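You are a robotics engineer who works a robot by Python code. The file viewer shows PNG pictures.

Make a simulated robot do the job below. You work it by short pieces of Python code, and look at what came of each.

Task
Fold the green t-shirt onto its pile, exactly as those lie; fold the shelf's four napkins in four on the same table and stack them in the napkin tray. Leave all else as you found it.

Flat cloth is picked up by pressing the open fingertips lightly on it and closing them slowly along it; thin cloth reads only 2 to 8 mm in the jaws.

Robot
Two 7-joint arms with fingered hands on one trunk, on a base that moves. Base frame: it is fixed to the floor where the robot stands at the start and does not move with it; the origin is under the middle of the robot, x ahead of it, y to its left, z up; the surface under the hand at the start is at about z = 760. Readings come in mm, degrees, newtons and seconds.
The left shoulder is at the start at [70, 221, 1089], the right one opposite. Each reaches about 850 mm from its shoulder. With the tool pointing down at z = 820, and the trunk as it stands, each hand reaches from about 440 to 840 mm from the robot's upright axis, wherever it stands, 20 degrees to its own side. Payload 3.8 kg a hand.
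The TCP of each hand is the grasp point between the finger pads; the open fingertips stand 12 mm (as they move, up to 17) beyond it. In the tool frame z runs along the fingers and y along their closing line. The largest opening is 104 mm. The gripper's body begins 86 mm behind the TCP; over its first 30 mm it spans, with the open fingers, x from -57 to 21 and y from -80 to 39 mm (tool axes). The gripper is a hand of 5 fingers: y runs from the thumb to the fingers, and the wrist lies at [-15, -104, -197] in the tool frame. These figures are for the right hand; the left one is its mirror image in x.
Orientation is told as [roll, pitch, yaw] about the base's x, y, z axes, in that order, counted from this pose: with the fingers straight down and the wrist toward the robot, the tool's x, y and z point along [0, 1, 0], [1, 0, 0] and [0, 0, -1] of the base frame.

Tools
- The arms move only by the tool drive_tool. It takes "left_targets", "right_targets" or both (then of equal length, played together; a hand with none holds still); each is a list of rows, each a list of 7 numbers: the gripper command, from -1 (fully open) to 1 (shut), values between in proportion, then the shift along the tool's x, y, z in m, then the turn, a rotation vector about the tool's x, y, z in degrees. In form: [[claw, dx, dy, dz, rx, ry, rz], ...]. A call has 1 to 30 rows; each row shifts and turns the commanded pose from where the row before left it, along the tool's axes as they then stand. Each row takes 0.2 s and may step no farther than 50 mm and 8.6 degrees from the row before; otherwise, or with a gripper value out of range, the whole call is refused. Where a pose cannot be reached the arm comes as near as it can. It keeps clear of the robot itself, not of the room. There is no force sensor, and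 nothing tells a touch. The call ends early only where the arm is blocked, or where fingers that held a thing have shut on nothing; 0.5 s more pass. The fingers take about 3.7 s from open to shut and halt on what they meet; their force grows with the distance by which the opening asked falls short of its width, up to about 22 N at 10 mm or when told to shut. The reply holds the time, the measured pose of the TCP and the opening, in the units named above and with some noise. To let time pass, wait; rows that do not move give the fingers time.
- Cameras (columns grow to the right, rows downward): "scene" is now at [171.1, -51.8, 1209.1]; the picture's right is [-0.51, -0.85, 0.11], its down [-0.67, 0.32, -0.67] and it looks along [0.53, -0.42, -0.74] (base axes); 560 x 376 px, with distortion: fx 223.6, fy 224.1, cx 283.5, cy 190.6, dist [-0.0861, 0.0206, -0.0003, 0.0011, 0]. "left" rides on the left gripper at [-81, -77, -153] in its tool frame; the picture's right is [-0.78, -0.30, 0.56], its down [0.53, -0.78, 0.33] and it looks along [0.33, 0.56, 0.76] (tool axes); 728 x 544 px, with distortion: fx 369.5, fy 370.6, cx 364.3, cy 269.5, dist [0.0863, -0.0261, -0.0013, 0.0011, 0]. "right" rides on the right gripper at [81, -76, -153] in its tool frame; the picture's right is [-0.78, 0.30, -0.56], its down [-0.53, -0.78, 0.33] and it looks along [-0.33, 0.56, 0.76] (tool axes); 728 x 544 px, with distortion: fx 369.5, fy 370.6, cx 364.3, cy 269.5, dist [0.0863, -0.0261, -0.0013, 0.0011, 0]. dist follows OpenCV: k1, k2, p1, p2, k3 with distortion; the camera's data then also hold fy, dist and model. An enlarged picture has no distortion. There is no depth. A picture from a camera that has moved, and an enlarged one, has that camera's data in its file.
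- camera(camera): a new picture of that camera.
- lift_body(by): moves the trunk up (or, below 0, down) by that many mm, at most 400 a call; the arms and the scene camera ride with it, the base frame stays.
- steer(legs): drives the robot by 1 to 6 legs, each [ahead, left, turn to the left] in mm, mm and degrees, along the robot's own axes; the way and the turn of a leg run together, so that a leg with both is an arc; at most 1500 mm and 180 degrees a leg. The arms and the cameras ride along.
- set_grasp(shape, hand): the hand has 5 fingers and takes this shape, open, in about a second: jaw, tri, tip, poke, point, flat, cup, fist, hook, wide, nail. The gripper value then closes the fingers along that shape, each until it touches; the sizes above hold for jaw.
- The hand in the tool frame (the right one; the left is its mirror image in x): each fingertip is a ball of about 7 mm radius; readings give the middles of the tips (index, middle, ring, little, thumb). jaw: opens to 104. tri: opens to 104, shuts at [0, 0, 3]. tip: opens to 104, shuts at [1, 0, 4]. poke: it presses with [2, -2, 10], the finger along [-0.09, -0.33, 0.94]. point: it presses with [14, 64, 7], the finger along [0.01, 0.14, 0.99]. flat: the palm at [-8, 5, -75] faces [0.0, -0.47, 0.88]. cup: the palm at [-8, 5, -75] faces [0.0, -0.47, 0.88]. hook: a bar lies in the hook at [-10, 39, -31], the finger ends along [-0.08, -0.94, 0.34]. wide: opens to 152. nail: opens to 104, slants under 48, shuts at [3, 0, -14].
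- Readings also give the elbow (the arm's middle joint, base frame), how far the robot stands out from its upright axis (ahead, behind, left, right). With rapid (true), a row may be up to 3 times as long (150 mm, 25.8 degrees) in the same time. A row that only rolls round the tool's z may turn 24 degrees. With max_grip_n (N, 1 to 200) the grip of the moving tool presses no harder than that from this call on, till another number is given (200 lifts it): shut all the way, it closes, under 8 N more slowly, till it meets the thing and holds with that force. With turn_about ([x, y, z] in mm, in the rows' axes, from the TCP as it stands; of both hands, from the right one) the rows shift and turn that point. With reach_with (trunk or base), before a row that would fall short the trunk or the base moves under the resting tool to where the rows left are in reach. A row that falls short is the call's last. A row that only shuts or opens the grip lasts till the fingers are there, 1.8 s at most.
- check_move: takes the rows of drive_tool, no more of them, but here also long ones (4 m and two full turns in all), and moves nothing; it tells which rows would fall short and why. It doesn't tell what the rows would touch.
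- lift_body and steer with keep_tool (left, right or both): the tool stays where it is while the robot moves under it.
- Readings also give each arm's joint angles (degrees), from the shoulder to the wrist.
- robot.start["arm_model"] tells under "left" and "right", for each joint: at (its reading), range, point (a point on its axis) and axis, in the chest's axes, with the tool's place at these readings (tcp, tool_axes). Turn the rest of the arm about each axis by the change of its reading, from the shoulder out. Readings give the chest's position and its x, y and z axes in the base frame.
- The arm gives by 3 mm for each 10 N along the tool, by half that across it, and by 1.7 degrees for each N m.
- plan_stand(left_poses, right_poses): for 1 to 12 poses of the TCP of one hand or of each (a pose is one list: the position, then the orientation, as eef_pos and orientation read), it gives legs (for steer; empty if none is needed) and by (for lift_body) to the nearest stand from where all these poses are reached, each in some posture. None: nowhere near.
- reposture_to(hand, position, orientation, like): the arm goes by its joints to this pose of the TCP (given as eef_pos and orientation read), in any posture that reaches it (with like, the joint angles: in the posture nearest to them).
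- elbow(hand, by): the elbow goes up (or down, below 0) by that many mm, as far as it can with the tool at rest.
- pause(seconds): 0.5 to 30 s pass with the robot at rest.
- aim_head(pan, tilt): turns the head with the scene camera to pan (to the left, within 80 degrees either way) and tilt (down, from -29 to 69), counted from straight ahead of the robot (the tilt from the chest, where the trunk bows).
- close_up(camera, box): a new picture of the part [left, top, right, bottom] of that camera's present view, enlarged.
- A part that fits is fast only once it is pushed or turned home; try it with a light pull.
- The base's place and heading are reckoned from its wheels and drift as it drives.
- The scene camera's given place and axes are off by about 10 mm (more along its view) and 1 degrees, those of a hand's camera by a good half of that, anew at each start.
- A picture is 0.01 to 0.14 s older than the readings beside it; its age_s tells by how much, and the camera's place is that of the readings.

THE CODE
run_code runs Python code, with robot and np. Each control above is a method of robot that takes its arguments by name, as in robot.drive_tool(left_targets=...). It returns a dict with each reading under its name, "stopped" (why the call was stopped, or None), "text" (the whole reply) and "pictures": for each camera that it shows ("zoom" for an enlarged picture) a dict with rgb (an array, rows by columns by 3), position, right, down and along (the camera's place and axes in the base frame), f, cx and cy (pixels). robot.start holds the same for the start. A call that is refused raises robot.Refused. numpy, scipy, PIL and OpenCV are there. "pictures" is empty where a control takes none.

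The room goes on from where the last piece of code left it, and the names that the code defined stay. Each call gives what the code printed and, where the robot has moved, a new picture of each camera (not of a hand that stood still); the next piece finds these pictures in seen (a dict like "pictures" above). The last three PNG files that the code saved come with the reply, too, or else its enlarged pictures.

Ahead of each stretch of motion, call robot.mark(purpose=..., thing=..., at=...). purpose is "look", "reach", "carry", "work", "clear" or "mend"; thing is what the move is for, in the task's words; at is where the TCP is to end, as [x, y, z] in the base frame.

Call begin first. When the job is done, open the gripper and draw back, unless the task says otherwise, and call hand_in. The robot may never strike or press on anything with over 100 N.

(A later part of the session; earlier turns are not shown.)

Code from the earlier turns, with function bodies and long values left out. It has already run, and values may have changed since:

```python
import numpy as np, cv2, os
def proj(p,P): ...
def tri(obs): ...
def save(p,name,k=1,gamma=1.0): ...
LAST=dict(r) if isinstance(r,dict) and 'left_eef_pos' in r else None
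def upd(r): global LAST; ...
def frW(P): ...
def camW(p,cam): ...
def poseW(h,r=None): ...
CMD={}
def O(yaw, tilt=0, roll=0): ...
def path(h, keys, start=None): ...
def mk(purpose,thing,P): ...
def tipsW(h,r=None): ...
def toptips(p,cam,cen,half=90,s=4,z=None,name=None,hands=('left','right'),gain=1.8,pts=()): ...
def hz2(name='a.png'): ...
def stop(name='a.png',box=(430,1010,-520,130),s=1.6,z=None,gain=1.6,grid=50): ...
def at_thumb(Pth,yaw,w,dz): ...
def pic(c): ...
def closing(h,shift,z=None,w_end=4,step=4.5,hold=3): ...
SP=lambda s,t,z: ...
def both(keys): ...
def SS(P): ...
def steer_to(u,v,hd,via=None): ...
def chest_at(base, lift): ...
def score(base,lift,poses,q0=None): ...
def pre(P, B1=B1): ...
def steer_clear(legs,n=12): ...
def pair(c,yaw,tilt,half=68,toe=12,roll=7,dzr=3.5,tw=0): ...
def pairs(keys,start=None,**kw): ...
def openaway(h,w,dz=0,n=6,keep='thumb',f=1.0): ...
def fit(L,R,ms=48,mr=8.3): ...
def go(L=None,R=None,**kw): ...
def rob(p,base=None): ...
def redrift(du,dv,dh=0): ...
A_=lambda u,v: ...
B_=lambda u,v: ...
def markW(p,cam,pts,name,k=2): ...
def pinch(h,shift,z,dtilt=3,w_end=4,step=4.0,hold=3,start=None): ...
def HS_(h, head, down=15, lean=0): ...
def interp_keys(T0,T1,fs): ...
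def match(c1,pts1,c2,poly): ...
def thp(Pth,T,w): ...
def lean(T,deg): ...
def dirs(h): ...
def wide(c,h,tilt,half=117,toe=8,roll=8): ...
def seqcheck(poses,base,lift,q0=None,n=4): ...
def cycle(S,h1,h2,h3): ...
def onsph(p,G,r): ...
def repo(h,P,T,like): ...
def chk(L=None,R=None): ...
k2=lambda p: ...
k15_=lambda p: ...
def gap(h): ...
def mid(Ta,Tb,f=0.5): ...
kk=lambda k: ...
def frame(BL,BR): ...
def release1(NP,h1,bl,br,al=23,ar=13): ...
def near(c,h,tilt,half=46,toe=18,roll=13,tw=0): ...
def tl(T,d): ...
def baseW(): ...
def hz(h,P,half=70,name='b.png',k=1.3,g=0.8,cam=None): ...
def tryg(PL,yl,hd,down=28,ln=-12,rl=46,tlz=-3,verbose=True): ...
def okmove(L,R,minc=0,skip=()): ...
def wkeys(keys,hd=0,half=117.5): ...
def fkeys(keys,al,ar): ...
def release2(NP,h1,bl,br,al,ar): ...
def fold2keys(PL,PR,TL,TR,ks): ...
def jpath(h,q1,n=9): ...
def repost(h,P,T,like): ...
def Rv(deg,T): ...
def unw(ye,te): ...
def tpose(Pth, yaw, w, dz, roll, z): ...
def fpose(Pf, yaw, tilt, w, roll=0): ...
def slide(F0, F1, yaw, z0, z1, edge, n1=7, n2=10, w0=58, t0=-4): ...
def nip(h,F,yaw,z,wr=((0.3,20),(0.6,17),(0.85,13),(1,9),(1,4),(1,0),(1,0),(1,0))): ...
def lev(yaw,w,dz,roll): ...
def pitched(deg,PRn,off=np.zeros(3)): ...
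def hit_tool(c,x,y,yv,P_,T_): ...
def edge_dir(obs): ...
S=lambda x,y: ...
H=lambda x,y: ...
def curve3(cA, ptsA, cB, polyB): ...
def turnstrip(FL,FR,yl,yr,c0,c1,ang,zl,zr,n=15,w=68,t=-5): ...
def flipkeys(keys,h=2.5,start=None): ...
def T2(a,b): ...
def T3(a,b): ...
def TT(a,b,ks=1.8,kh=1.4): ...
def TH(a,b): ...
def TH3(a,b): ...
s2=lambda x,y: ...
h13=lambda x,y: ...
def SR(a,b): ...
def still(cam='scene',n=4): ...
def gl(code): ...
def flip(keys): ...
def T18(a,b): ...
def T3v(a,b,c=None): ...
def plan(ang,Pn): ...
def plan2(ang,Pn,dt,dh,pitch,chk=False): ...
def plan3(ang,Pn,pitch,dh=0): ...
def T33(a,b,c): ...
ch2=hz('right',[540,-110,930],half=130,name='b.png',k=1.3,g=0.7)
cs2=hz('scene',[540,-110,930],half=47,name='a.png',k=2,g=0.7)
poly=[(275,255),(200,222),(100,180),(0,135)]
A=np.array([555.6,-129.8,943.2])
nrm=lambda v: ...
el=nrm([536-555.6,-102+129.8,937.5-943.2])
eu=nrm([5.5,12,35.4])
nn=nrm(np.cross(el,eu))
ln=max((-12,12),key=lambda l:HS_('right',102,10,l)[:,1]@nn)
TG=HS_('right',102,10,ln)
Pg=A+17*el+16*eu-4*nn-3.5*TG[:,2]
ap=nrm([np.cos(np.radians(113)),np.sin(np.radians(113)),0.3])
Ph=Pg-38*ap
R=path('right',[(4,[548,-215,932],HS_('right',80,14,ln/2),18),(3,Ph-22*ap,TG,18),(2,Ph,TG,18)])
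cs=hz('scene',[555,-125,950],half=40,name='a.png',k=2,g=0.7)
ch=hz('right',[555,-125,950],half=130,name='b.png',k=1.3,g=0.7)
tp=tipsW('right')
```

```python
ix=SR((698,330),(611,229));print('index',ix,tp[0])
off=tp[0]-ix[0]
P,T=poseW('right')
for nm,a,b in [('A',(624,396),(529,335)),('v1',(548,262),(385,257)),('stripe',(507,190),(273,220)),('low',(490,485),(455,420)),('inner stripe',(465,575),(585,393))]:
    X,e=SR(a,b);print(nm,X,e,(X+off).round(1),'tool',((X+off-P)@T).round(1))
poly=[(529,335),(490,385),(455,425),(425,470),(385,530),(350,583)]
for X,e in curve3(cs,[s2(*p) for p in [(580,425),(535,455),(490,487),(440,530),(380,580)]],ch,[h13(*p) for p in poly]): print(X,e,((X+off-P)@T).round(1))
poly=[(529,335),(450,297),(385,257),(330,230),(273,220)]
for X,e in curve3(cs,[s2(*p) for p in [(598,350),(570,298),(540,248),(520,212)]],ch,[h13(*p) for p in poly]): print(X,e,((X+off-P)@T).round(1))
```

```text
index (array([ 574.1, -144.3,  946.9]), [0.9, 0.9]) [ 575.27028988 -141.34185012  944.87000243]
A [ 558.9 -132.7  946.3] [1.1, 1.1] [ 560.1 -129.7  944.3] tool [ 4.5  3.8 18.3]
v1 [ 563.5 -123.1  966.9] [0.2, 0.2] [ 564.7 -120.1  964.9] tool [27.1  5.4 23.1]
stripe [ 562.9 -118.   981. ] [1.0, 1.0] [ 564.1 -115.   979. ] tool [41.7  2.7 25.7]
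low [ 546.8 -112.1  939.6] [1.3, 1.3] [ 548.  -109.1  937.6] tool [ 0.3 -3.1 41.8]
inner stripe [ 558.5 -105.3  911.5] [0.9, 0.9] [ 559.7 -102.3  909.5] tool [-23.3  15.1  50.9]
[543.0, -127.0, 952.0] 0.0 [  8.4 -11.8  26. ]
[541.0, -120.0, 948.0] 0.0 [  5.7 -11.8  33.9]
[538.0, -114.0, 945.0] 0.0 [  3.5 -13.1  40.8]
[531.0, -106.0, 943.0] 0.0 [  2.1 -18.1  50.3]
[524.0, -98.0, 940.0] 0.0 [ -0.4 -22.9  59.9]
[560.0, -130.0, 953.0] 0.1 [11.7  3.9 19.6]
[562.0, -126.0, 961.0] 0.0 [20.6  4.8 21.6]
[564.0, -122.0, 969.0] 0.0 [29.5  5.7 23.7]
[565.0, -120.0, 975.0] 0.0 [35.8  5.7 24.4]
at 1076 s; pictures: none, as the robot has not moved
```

```python
Pc=CMD['right'][0].copy()
d=lambda x,y,z:Pc+TG@np.array([x,y,z])
R=path('right',[(2,d(11,-2,21),TG,18),(2,d(17.5,-4.5,35.5),TG,17),(4,d(17.5,-4.5,35.5),TG,0),(2,None,None,0)])
mk('reach','gray napkin',R[-1][0])
go(None,R)
print(gap('right'),gap('left'))
cs=hz('scene',[550,-115,955],half=40,name='a.png',k=2,g=0.7)
ch=hz('right',[550,-115,955],half=130,name='b.png',k=1.3,g=0.7)
```

```text
right at [ 551.2 -111.8  956. ] off [-0.1  1.1 -1.9] 0.3 w 5.2
[12.2 13.8] [12.1 10.6]
at 1081 s; pictures: scene, right, a.png, b.png
```

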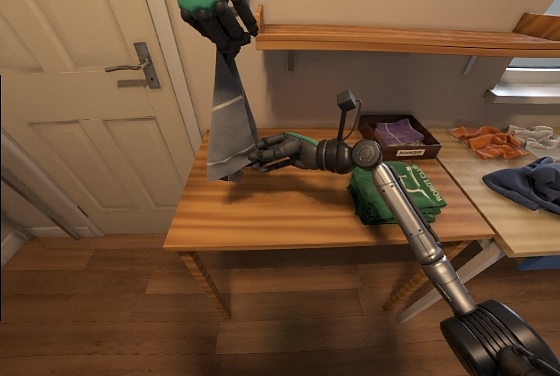

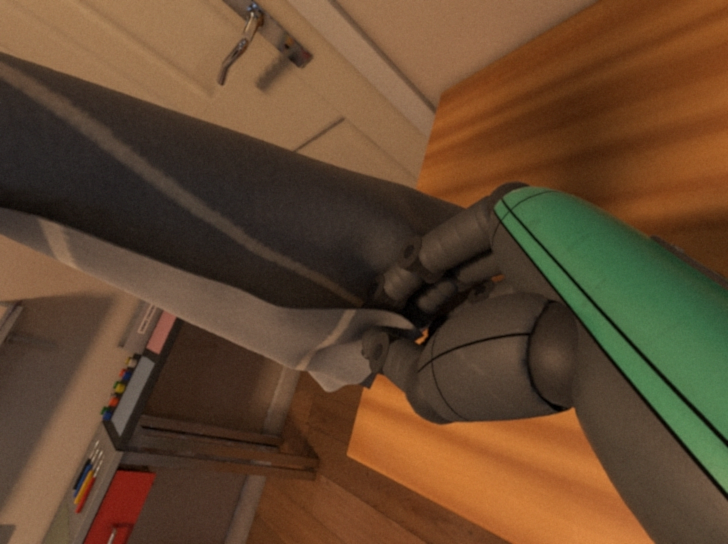

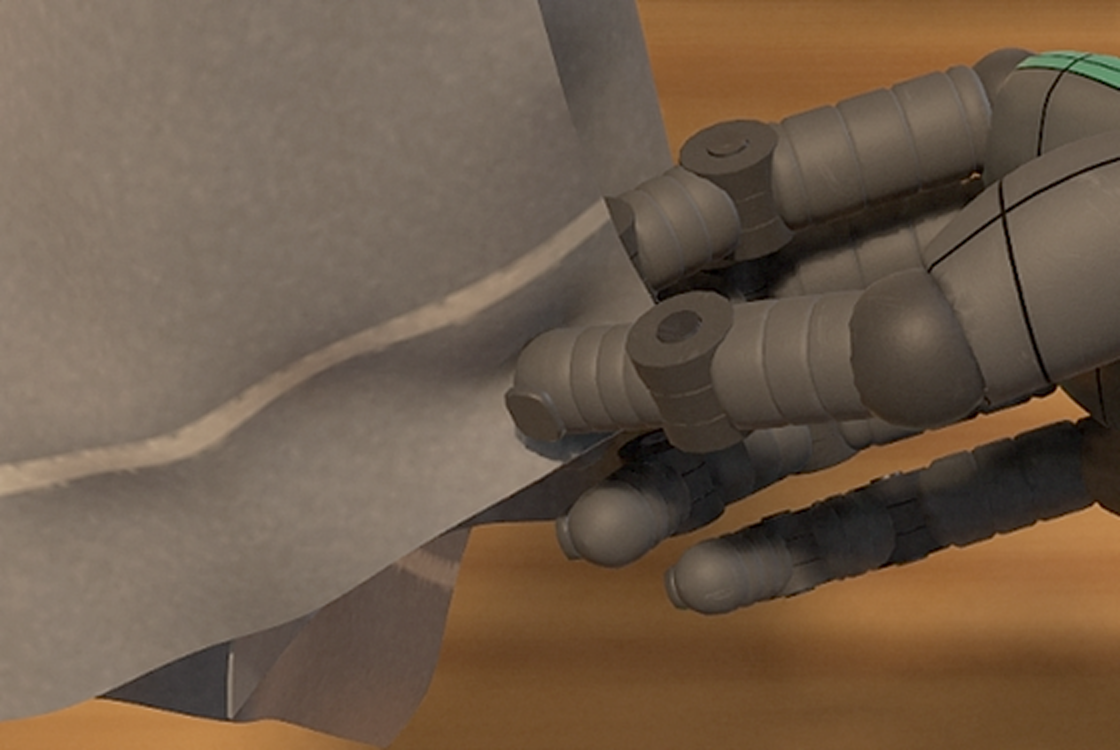

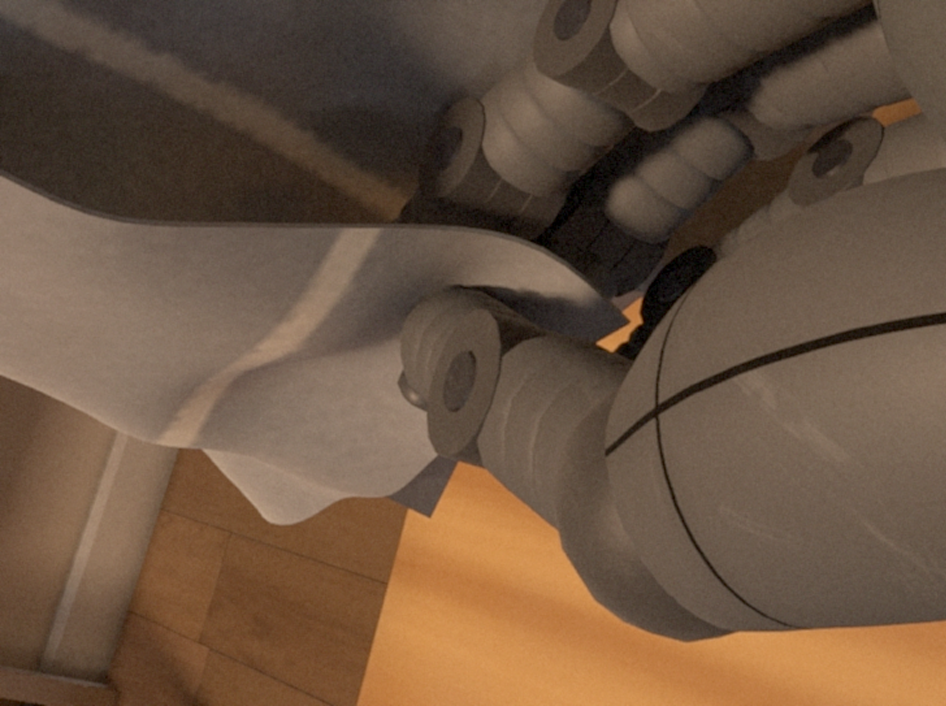

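```python
(aL,TL_),(aR,TR_)=wide([478,-150,1054],0,6,half=119)
L=path('left',[(5,[548,-82,1152],O(-152,-28,5),0),(5,[530,-64,1135],O(-115,-13,2),0),(7,[505,-48,1102],O(-62,-1,-3),0),(8,aL,TL_,0)])
R=path('right',[(5,[535,-150,966],mid(TG,TR_,0.18),0),(5,[515,-197,987],mid(TG,TR_,0.42),0),(7,[495,-243,1022],mid(TG,TR_,0.74),0),(8,aR,TR_,0)])
print([round(np.linalg.norm(a[0]-b[0])) for a,b in zip(L,R)])
ok=okmove(L,R)
```

```text
[204, 202, 201, 199, 198, 198, 198, 198, 199, 200, 200, 202, 203, 205, 207, 209, 211, 214, 216, 220, 223, 227, 231, 234, 238]
ik {'left': (np.float64(0.0), 24), 'right': (np.float64(0.3), 5)} near {} {'left': [132, 61, -100, 127, 79, -67, 65], 'right': [72, 42, -34, 126, 57, -100, 51]}
25 ['every row is in reach']
at 1085 s; pictures: scene
```

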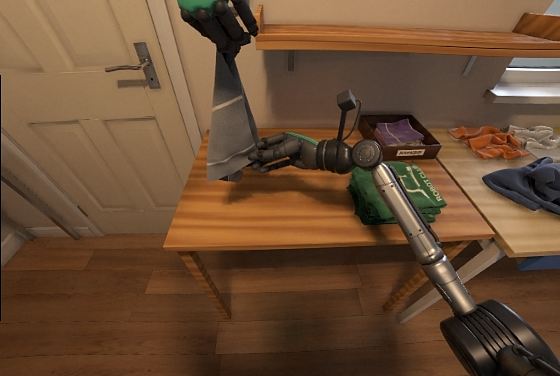

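```python
robot.mark(purpose='work',thing='gray napkin',at=frW(aR).round().tolist())
go(L,R)
print(gap('left'),gap('right'),LAST['left_joint angles'],LAST['right_joint angles'])
still()
cs=hz('scene',[478,-150,940],half=150,name='a.png',k=1.8,g=0.7)
```

```text
left at [ 478.7  -31.2 1052.9] off [ 0.7 -0.2 -1.1] 0.3 w 0.0
right at [ 477.9 -267.8 1054.1] off [-0.1  1.2 -2.4] 0.4 w 4.6
[10.9  9.9] [12.2 13.8] [135.1, 61.1, -103.0, 126.9, 79.0, -65.9, 65.9] [71.6, 42.2, -33.6, 125.9, 56.6, -100.6, 51.6]
52 6 1 2
at 1095 s; pictures: scene, right, left, a.png
```

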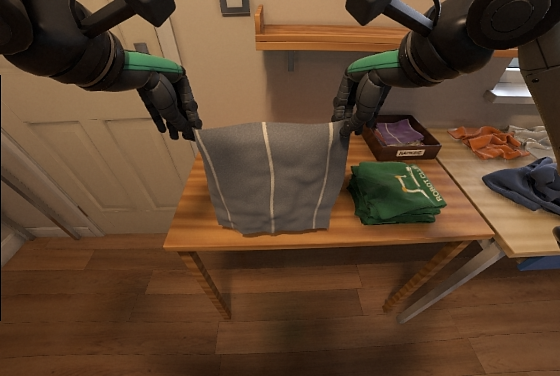

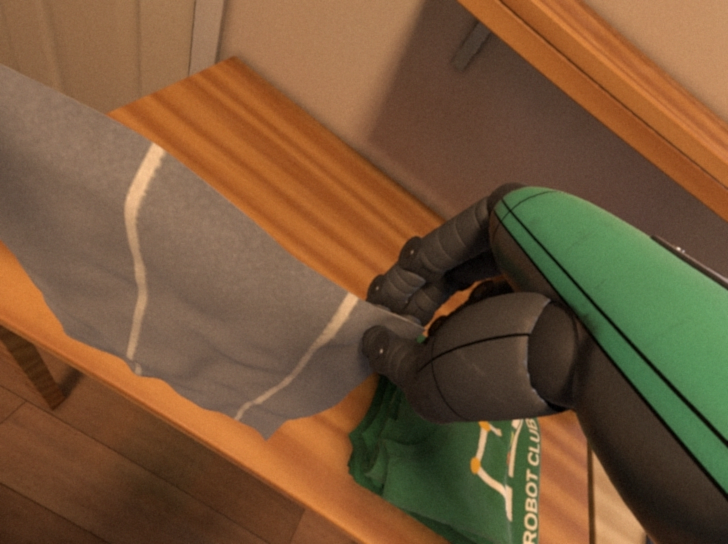

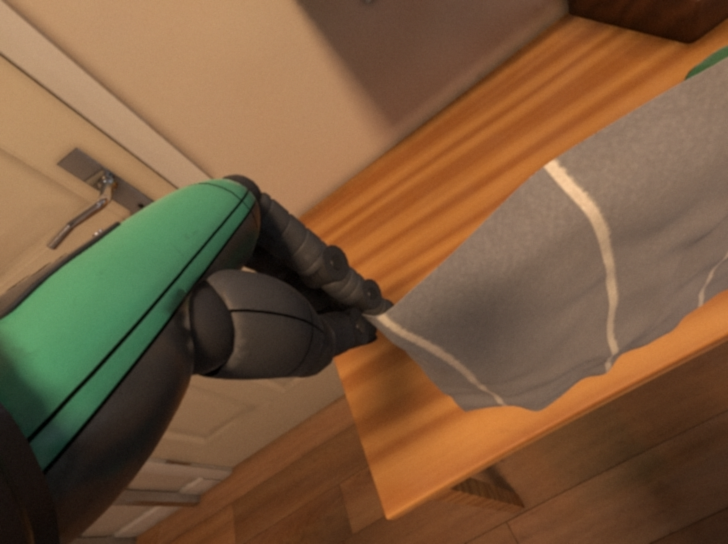

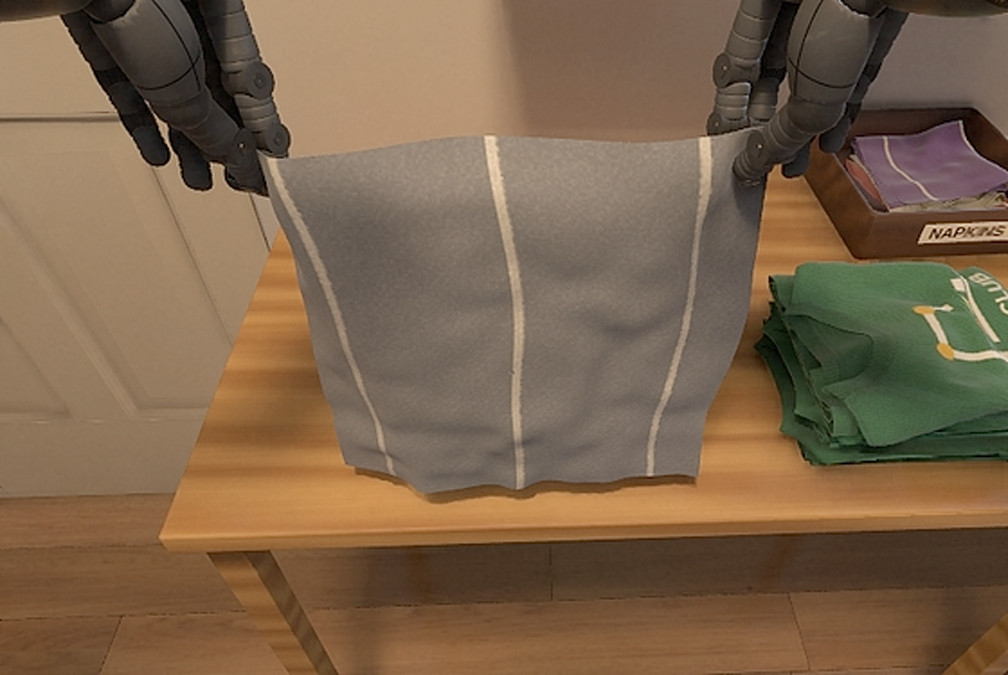

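```python
cl=hz('left',poseW('left')[0],half=110,name='b.png',k=1.3,g=0.65)
cs=hz('scene',poseW('left')[0]+[0,-15,-15],half=40,name='a.png',k=2,g=0.6)
ch=hz('right',poseW('right')[0],half=110,name='c.png',k=1.3,g=0.65)
tp=tipsW('left');print(tp.round(1));print((proj(cs,tp)*2).round(),(proj(cl,tp)*1.3).round())
print(LAST['left_elbow'] if 'left_elbow' in LAST else [k for k in LAST])
```

```text
[[ 480.5  -42.4 1050.9]
 [ 484.5  -23.4 1048. ]
 [ 481.5   -4.6 1047.7]
 [ 484.8   12.9 1058.9]
 [ 479.8  -31.5 1051.2]]
[[520. 283.]
 [365. 289.]
 [189. 310.]
 [  1. 210.]
 [419. 286.]] [[557. 297.]
 [424. 371.]
 [307. 478.]
 [128. 505.]
 [481. 353.]]
[290.0, 220.1, 1198.2]
at 1101 s; pictures: b.png, a.png, c.png
```

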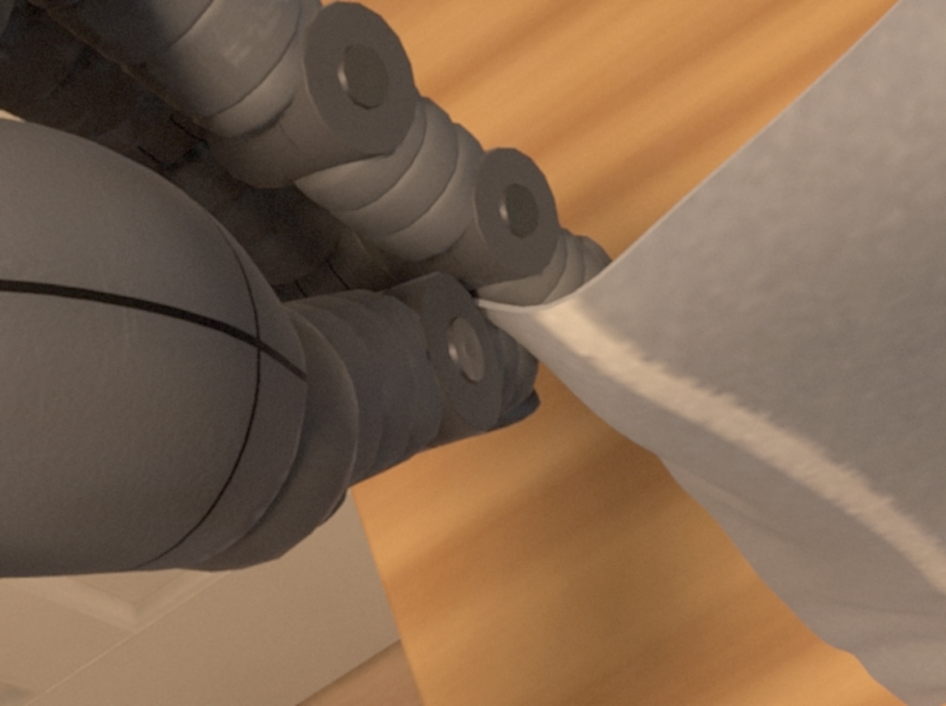

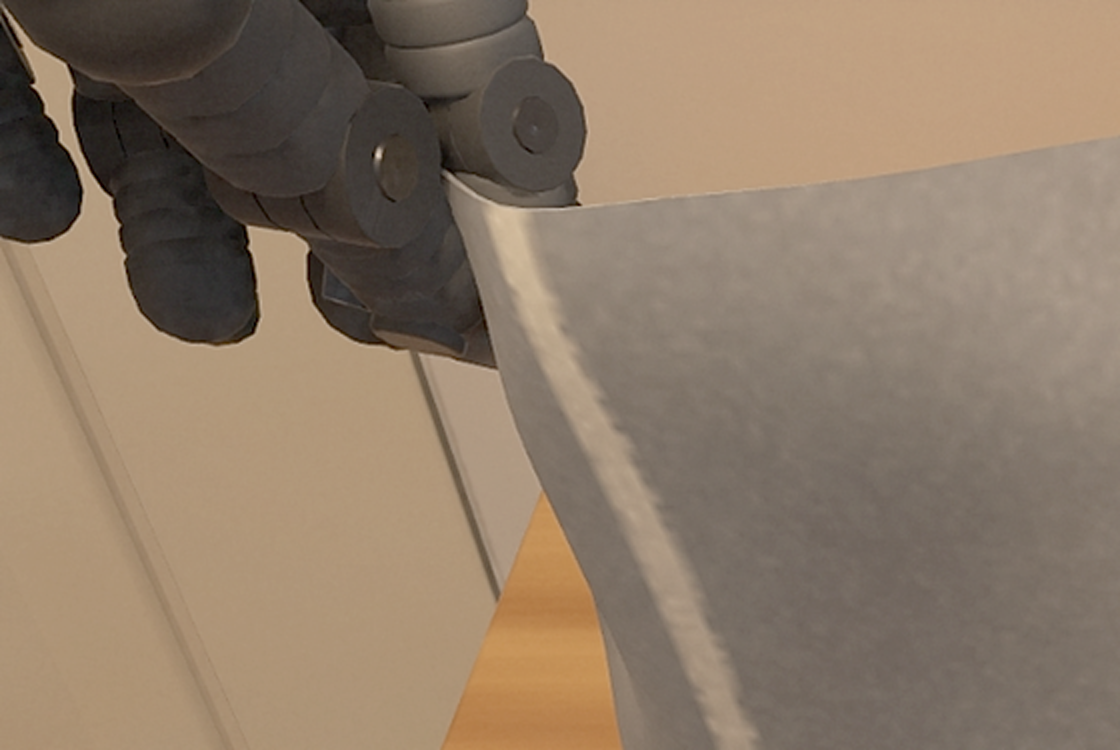

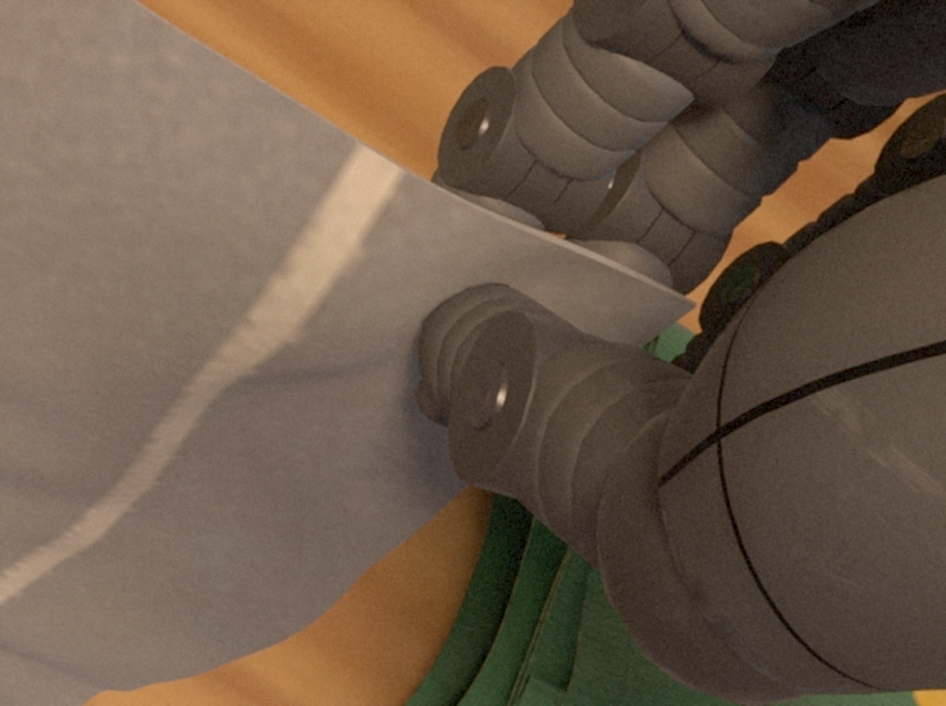

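```python
PL,TLm=poseW('left');PR,TRm=poseW('right')
LT=lambda a,b:tri([(cs,*s2(*a)),(cl,*h13(*b))])
for nm,a,b in [('stripeL',(510,208),(560,304)),('wedge',(443,170),(478,299)),('idx joint',(535,124),(517,208)),('thumb joint',(398,168),(465,349))]:
    X,e=LT(a,b);print(nm,X,e,(X-PL).round(1))
cs=hz('scene',[478,-150,1000],half=100,name='a.png',k=2,g=0.7)
cl=camW(pic('left'),'left');ch=camW(pic('right'),'right');save(cl,'b.png',1.3,0.7);save(ch,'c.png',1.3,0.7)
```

```text
stripeL [ 469.3  -46.6 1066.3] [1.2, 1.2] [ -9.4 -15.4  13.4]
wedge [ 474.   -39.3 1068.4] [1.0, 1.0] [-4.7 -8.1 15.5]
idx joint [ 479.7  -48.1 1070.3] [1.3, 1.3] [  1.  -16.9  17.4]
thumb joint [ 466.6  -37.4 1072.9] [1.3, 1.3] [-12.1  -6.2  20. ]
at 1106 s; pictures: a.png, b.png, c.png
```

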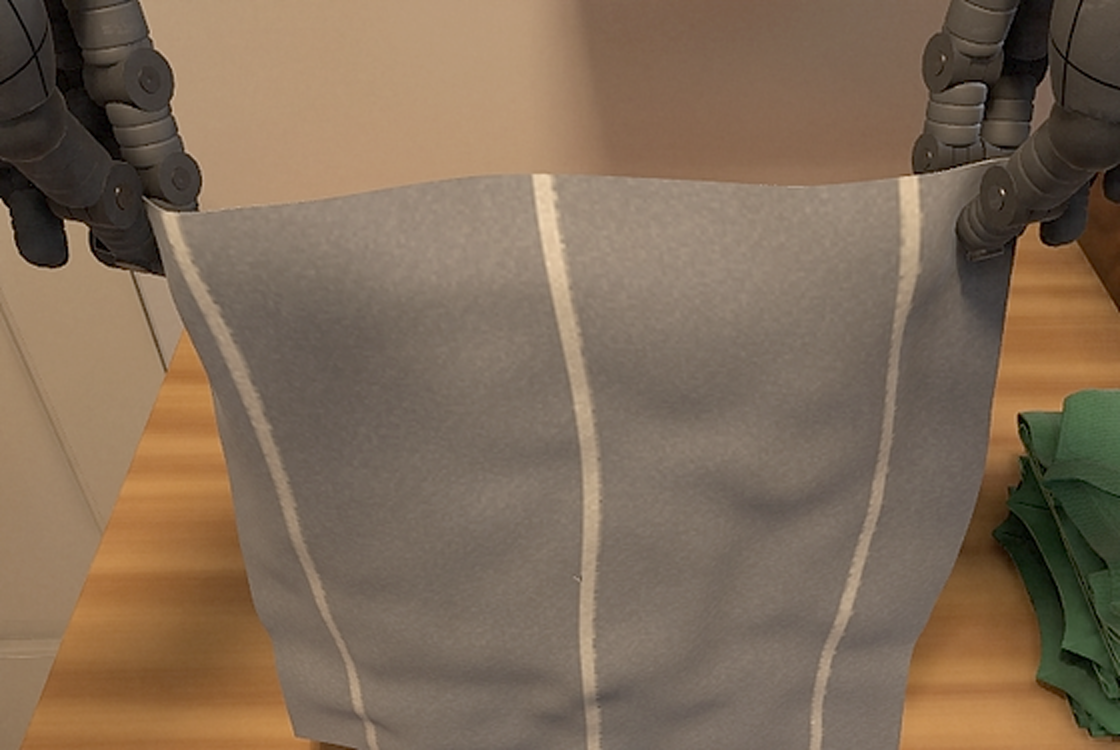

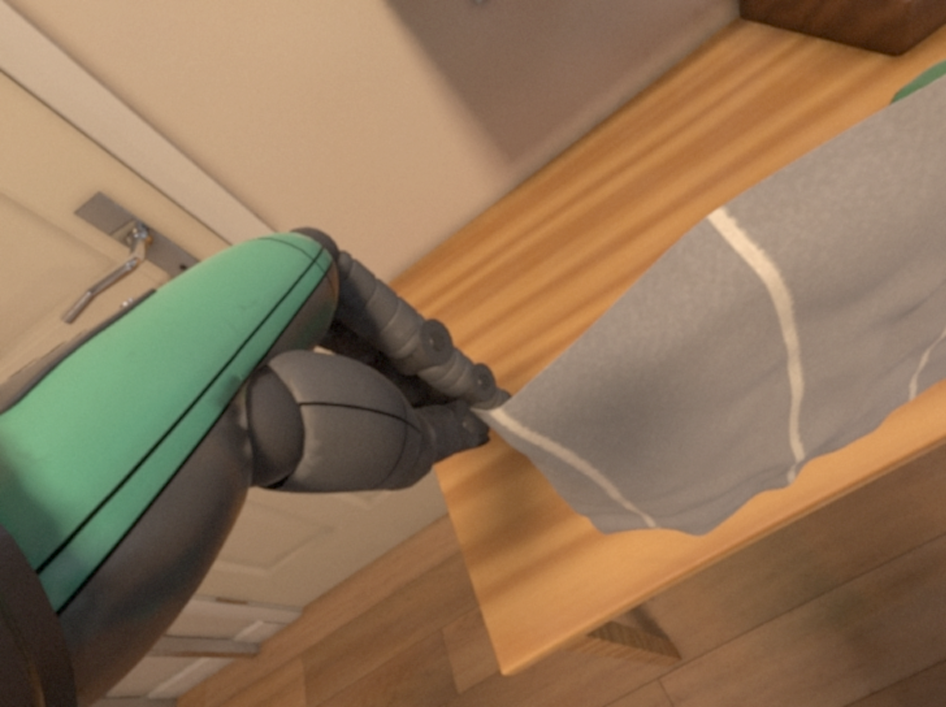

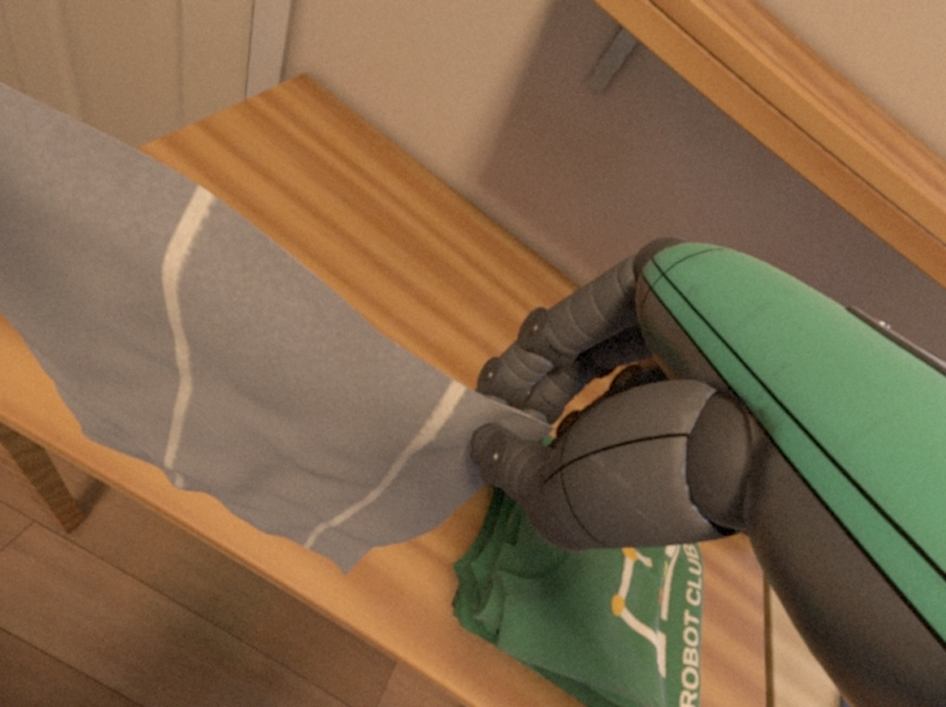

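```python
SL=lambda a,b:tri([(cs,*s2(*a)),(cl,*h13(*b))])
print('mid top',T33((542,175),(206,191),(716,212)))
X=SR((908,177),(458,384));print('right stripe top',X,X[0]-PR)
X=SR((1010,158),(551,428));print('right corner',X,X[0]-PR)
print('left stripe top',SL((168,211),(494,410)))
print('BL',SL((296,737),(598,531)))
print(PL,PR)
L,R=wkeys([(3,[415,-146,1046],3),(3,[410,-142,985],3),(2,[440,-140,940],6),(3,[530,-140,890],12),(3,[625,-140,872],16),(3,[712,-140,868],18)],hd=0,half=119.5)
okmove(L,R)
```

```text
mid top (array([ 489.7, -143.4, 1064.1]), [0.9, 2.0, 2.1])
right stripe top (array([ 484.8, -245.9, 1064.3]), [0.4, 0.4]) [ 6.92414204 21.89245199 10.2       ]
right corner (array([ 491.1, -279.9, 1066.3]), [3.2, 3.2]) [ 13.22414204 -12.10754801  12.2       ]
left stripe top (array([ 469.7,  -45.9, 1066.6]), [1.2, 1.2])
BL (array([513. , -16. , 773.4]), [0.6, 0.6])
[ 478.6631405   -31.22079226 1052.9       ] [ 477.87585796 -267.79245199 1054.1       ]
ik {'left': (np.float64(5.8), 6), 'right': (np.float64(0.9), 6)} near {} {'left': [108, 37, -116, 80, 48, -26, 73], 'right': [64, 27, -48, 79, 33, -51, 33]}
17 ['every row is in reach']
at 1110 s; pictures: scene
```

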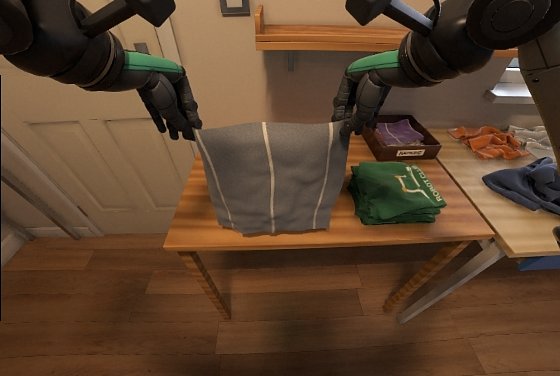

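```python
L,R=wkeys([(3,[417,-146,1050],3),(3,[412,-142,987],3),(2,[440,-140,940],6),(3,[530,-140,890],12),(3,[625,-140,872],16),(3,[714,-140,868],18)],hd=0,half=119)
if okmove(L,R):
    robot.mark(purpose='work',thing='gray napkin',at=frW(R[-1][0]).round().tolist())
    go(L,R)
    upd(robot.aim_head(pan=-3,tilt=47))
    print(gap('left'),gap('right'),LAST['left_joint angles'],LAST['right_joint angles'])
    still()
    ct=stop('c.png',box=(430,760,-360,40),s=2.3)
    save(ct,'a.png',2,0.8)
```

```text
ik {'left': (np.float64(4.8), 6), 'right': (np.float64(0.2), 2)} near {} {'left': [108, 36, -116, 80, 48, -26, 73], 'right': [64, 27, -48, 78, 33, -51, 32]}
17 ['every row is in reach']
left at [714.2 -22.1 867. ] off [ 0.2 -1.1 -1. ] 0.4 w 0.0
right at [ 714.5 -258.8  866.9] off [ 0.5  0.2 -3.6] 0.4 w 4.6
[11.6 11.1] [12.2 13.8] [107.5, 36.5, -115.7, 79.7, 47.8, -26.3, 72.6] [66.9, 28.5, -52.3, 77.5, 35.3, -49.2, 35.2]
6 0 1 0
at 1124 s; pictures: scene, right, left, c.png, a.png
```

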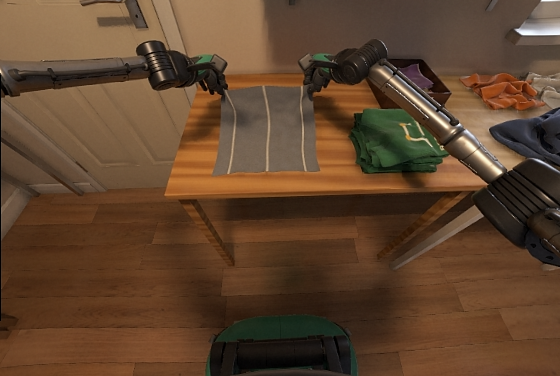

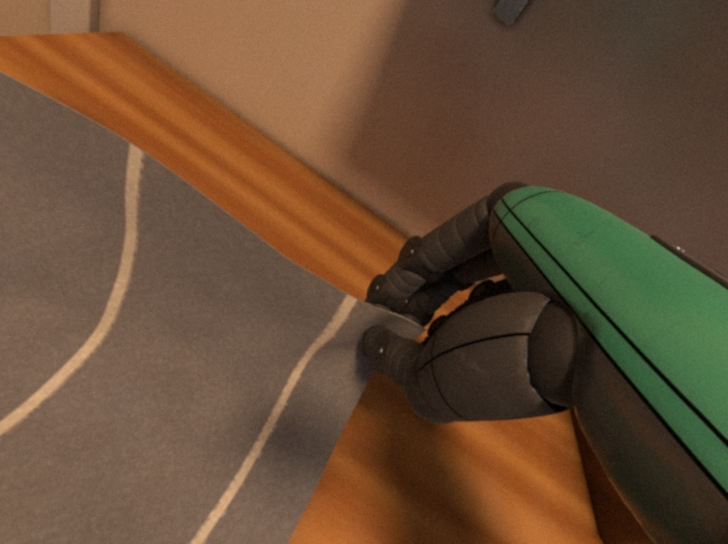

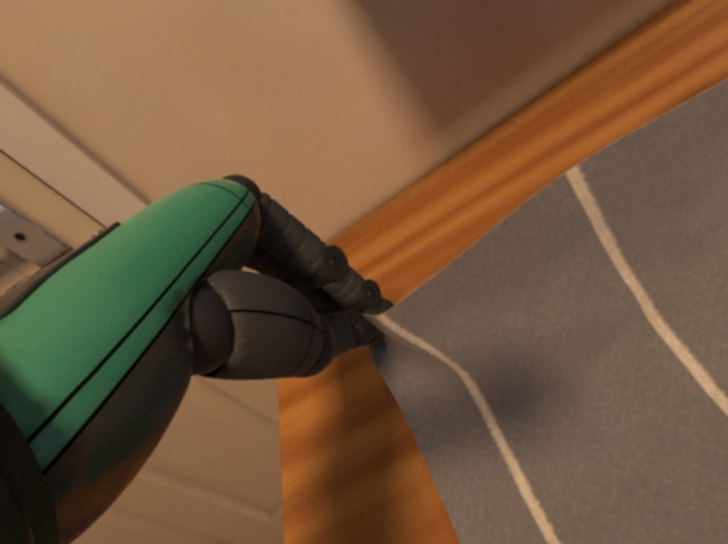

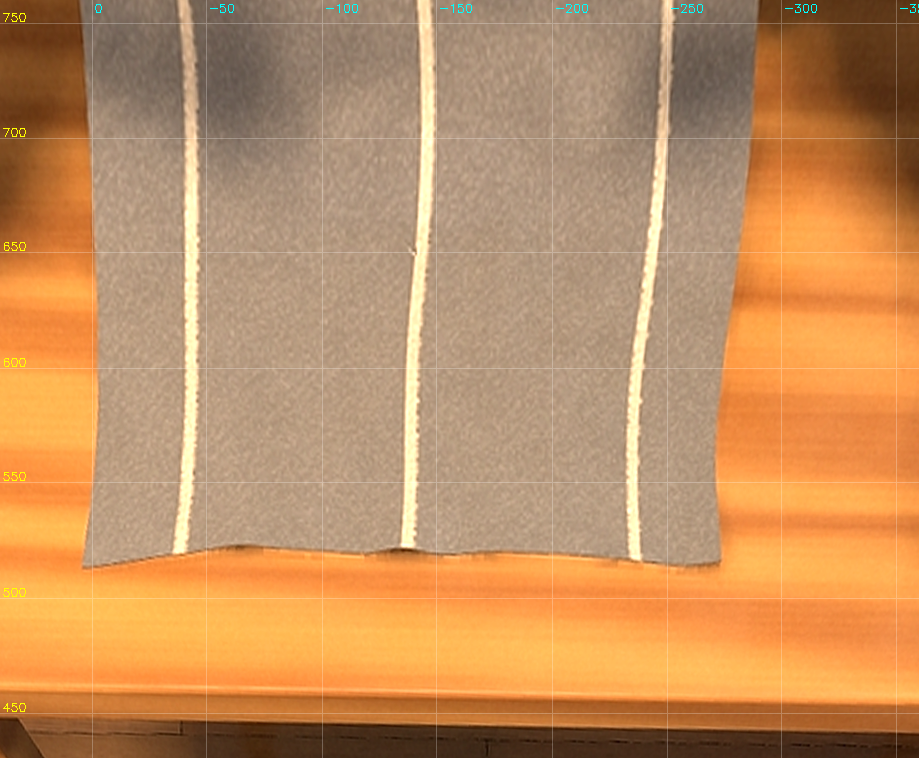

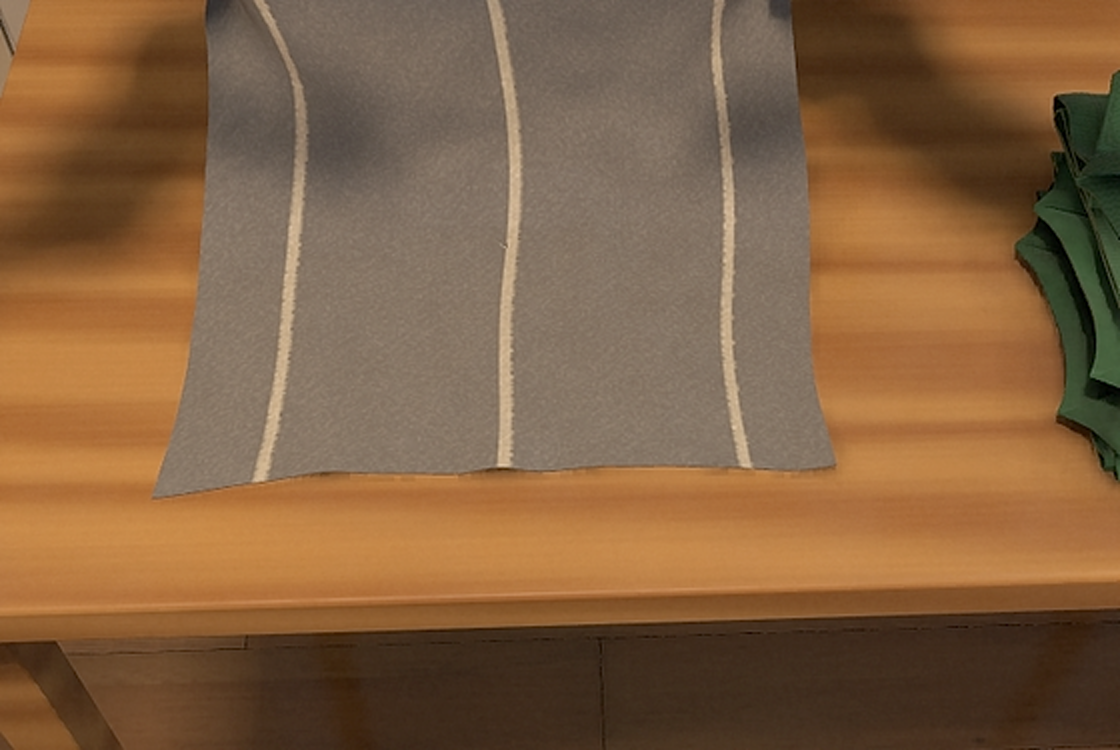

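```python
NP,e1,e2,h1,W=frame((514,4),(515,-273));bl=27;br=W-13;al,ar=25,23
L,R=fkeys([(2,135,872,20),(2,98,860,23),(2,66,831,27),(2,35,801,30),(2,13,785,31)],al,ar)
if okmove(L,R):
    robot.mark(purpose='work',thing='gray napkin',at=frW(R[-1][0]).round().tolist())
    go(L,R)
    print(gap('left'),gap('right'),LAST['left_joint angles'],LAST['right_joint angles'])
    still()
    ct=stop('c.png',box=(430,760,-360,40),s=2.3)
    save(ct,'a.png',2,0.8)
```

```text
ik {'left': (np.float64(0.0), 9), 'right': (np.float64(0.0), 9)} near {('left', 'table'): (29, 9, 'hand4'), ('right', 'table'): (31, 9, 'hand4')} {'left': [82, 58, -108, 116, -18, -47, 111], 'right': [29, 46, -47, 115, -8, -41, 66]}
10 ['every row is in reach']
left at [552.6 -23.5 784.3] off [ 0.5 -0.6 -0.7] 0.1 w 0.0
right at [ 551.  -259.6  785. ] off [ 0.   0.3 -2.5] 0.4 w 4.4
[11.6 11.1] [12.2 13.8] [82.2, 57.4, -107.7, 115.9, -17.9, -47.3, 111.2] [30.1, 46.1, -47.6, 115.2, -8.5, -41.4, 67.4]
0 0 0 0
at 1131 s; pictures: scene, right, left, c.png, a.png
```

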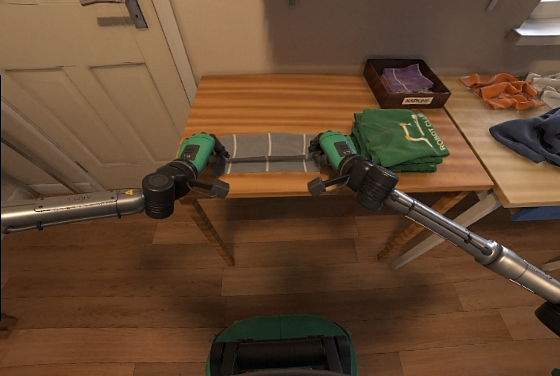

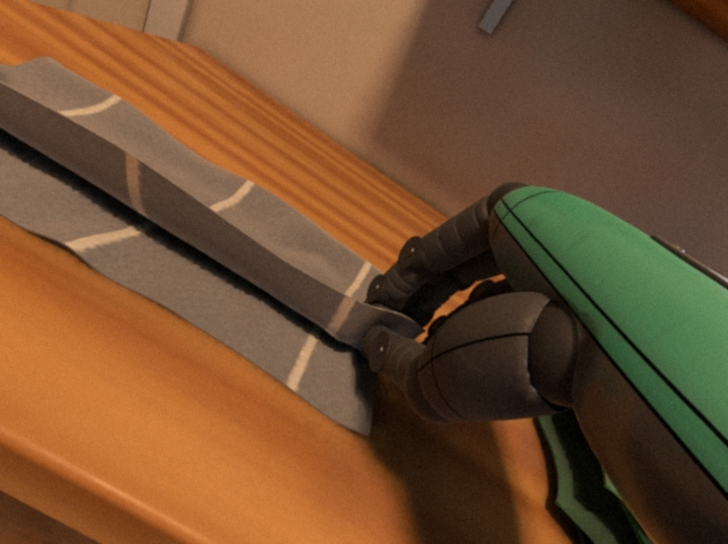

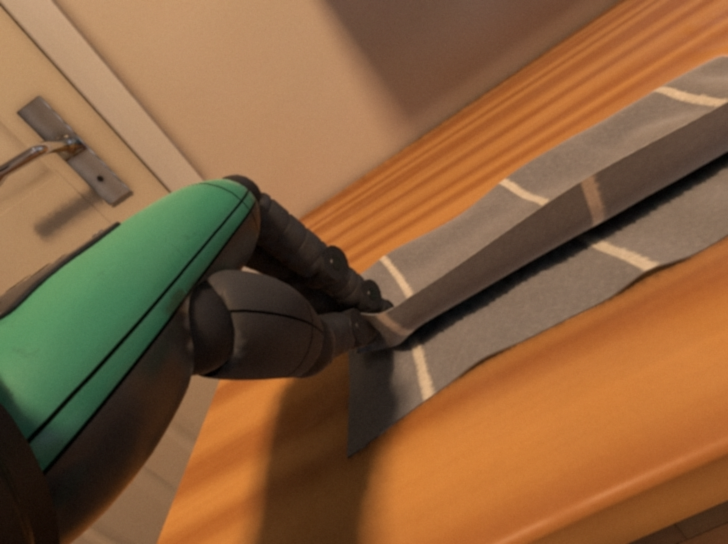

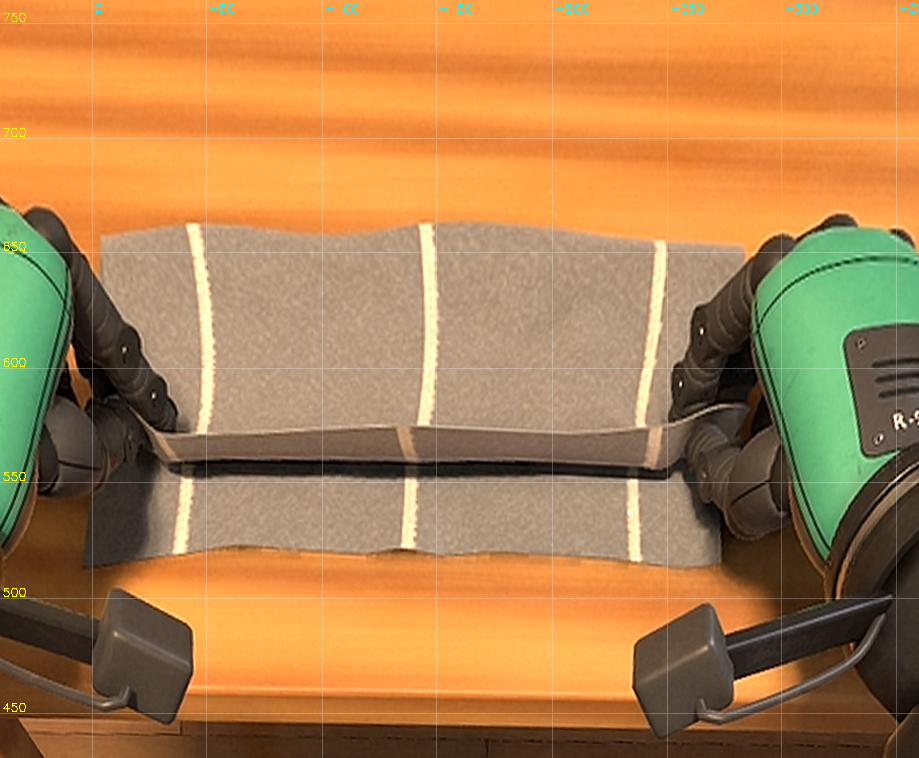

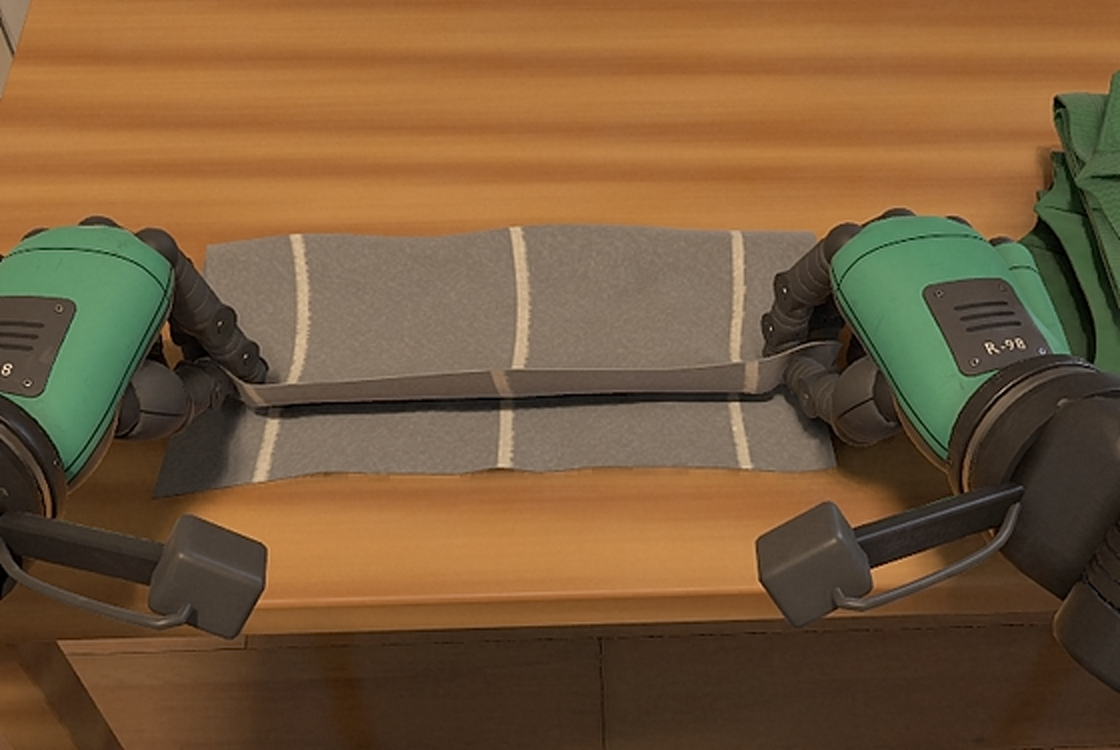

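```python
cl=camW(seen['left'],'left');ch=camW(seen['right'],'right');cs=ct
def T3(a,r,l):
    obs=[(cs,*s2(*a))]+([(ch,*r)] if r else [])+([(cl,*l)] if l else [])
    return tri(obs)
print('fold mid',T3((516,227),(250,183),(503,181)))
print('fold left',T3((296,235),(118,97),(383,258)))
print('fold right',T3((737,231),(366,262),(657,90)))
print('edge mid',T3((499,370),(131,152),(589,179)))
print('bend mid',T3((504,396),(138,210),(599,222)))
print('edge right',T3((752,362),(350,298),None))
print('bend right',T3((751,392),(333,332),None))
print('edge left',T3((248,385),None,(380,314)))
print('bend left',T3((262,406),None,(406,334)))
print('near mid',T3((504,467),(70,247),(654,268)))
print('near right',T3((745,467),(291,388),None))
print('near left',T3((260,481),None,(428,398)))
```

```text
fold mid (array([ 650.7, -145.4,  772.3]), [0.6, 3.9, 4.3])
fold left (array([652.4, -46.1, 771. ]), [0.1, 4.8, 4.7])
fold right (array([ 639.2, -243.9,  774.7]), [2.0, 4.0, 5.1])
edge mid (array([ 538.4, -136.4,  802.6]), [1.3, 4.9, 4.8])
bend mid (array([ 548. , -138.8,  775.7]), [0.3, 4.3, 4.5])
edge right (array([ 532.5, -236. ,  808.1]), [0.2, 0.2])
bend right (array([ 533.5, -237.9,  789.4]), [0.2, 0.2])
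edge left (array([549.6, -35.4, 786.8]), [0.7, 0.7])
bend left (array([556.2, -38. , 765.3]), [0.9, 0.9])
near mid (array([ 519.8, -136.6,  765. ]), [0.8, 4.5, 4.4])
near right (array([ 499.5, -232.6,  785. ]), [0.8, 0.8])
near left (array([538.8, -31.9, 737.8]), [0.3, 0.3])
at 1131 s; pictures: none, as the robot has not moved
```

```python
al,ar=37,37
FL=(627,-29);FR=(540,-251)
hL=fpose([*FL,803],48,-5,68);hR=fpose([*FR,806],105,-5,68)
L=path('left',[(3,NP(al-5,bl-1,781),O(h1-6,17,-4),20),(3,NP(al-42,bl-1,781.5),O(h1-6,10,-4),26),(2,NP(al-44,bl+2,812),O(h1+4,7,-3),34),(3,NP(38,bl+20,824),O(25,1,-1),52),(3,*hL)])
R=path('right',[(3,NP(ar-5,br,783),O(h1+7,17,4),20),(3,NP(ar-42,br,784),O(h1+8,10,5),26),(2,NP(ar-46,br+2,818),O(h1+23,8,4),34),(5,NP(8,br+22,828),O(64,1,2),52),(5,*hR)])
if okmove(L,R):
    robot.mark(purpose='clear',thing='gray napkin',at=frW(R[-1][0]).round().tolist())
    go(L,R)
    still()
    ct=stop('c.png',box=(430,760,-360,40),s=2.3)
    save(ct,'a.png',2,0.8)
```

```text
ik {'left': (np.float64(0.0), 22), 'right': (np.float64(0.1), 8)} near {('left', 'table'): (32, 0, 'hand4'), ('right', 'table'): (34, 0, 'hand4')} {'left': [95, 21, -97, 79, 56, -90, 110], 'right': [73, 33, -59, 70, 94, -87, -75]}
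23 ['every row is in reach']
left at [600.2 -59.7 808.8] off [ 0.6 -0.3 -2. ] 0.2 w 67.0
right at [ 550.3 -289.6  811.6] off [-0.3  1.  -2.2] 0.3 w 66.0
0 0 0 0
at 1136 s; pictures: scene, right, left, c.png, a.png
```

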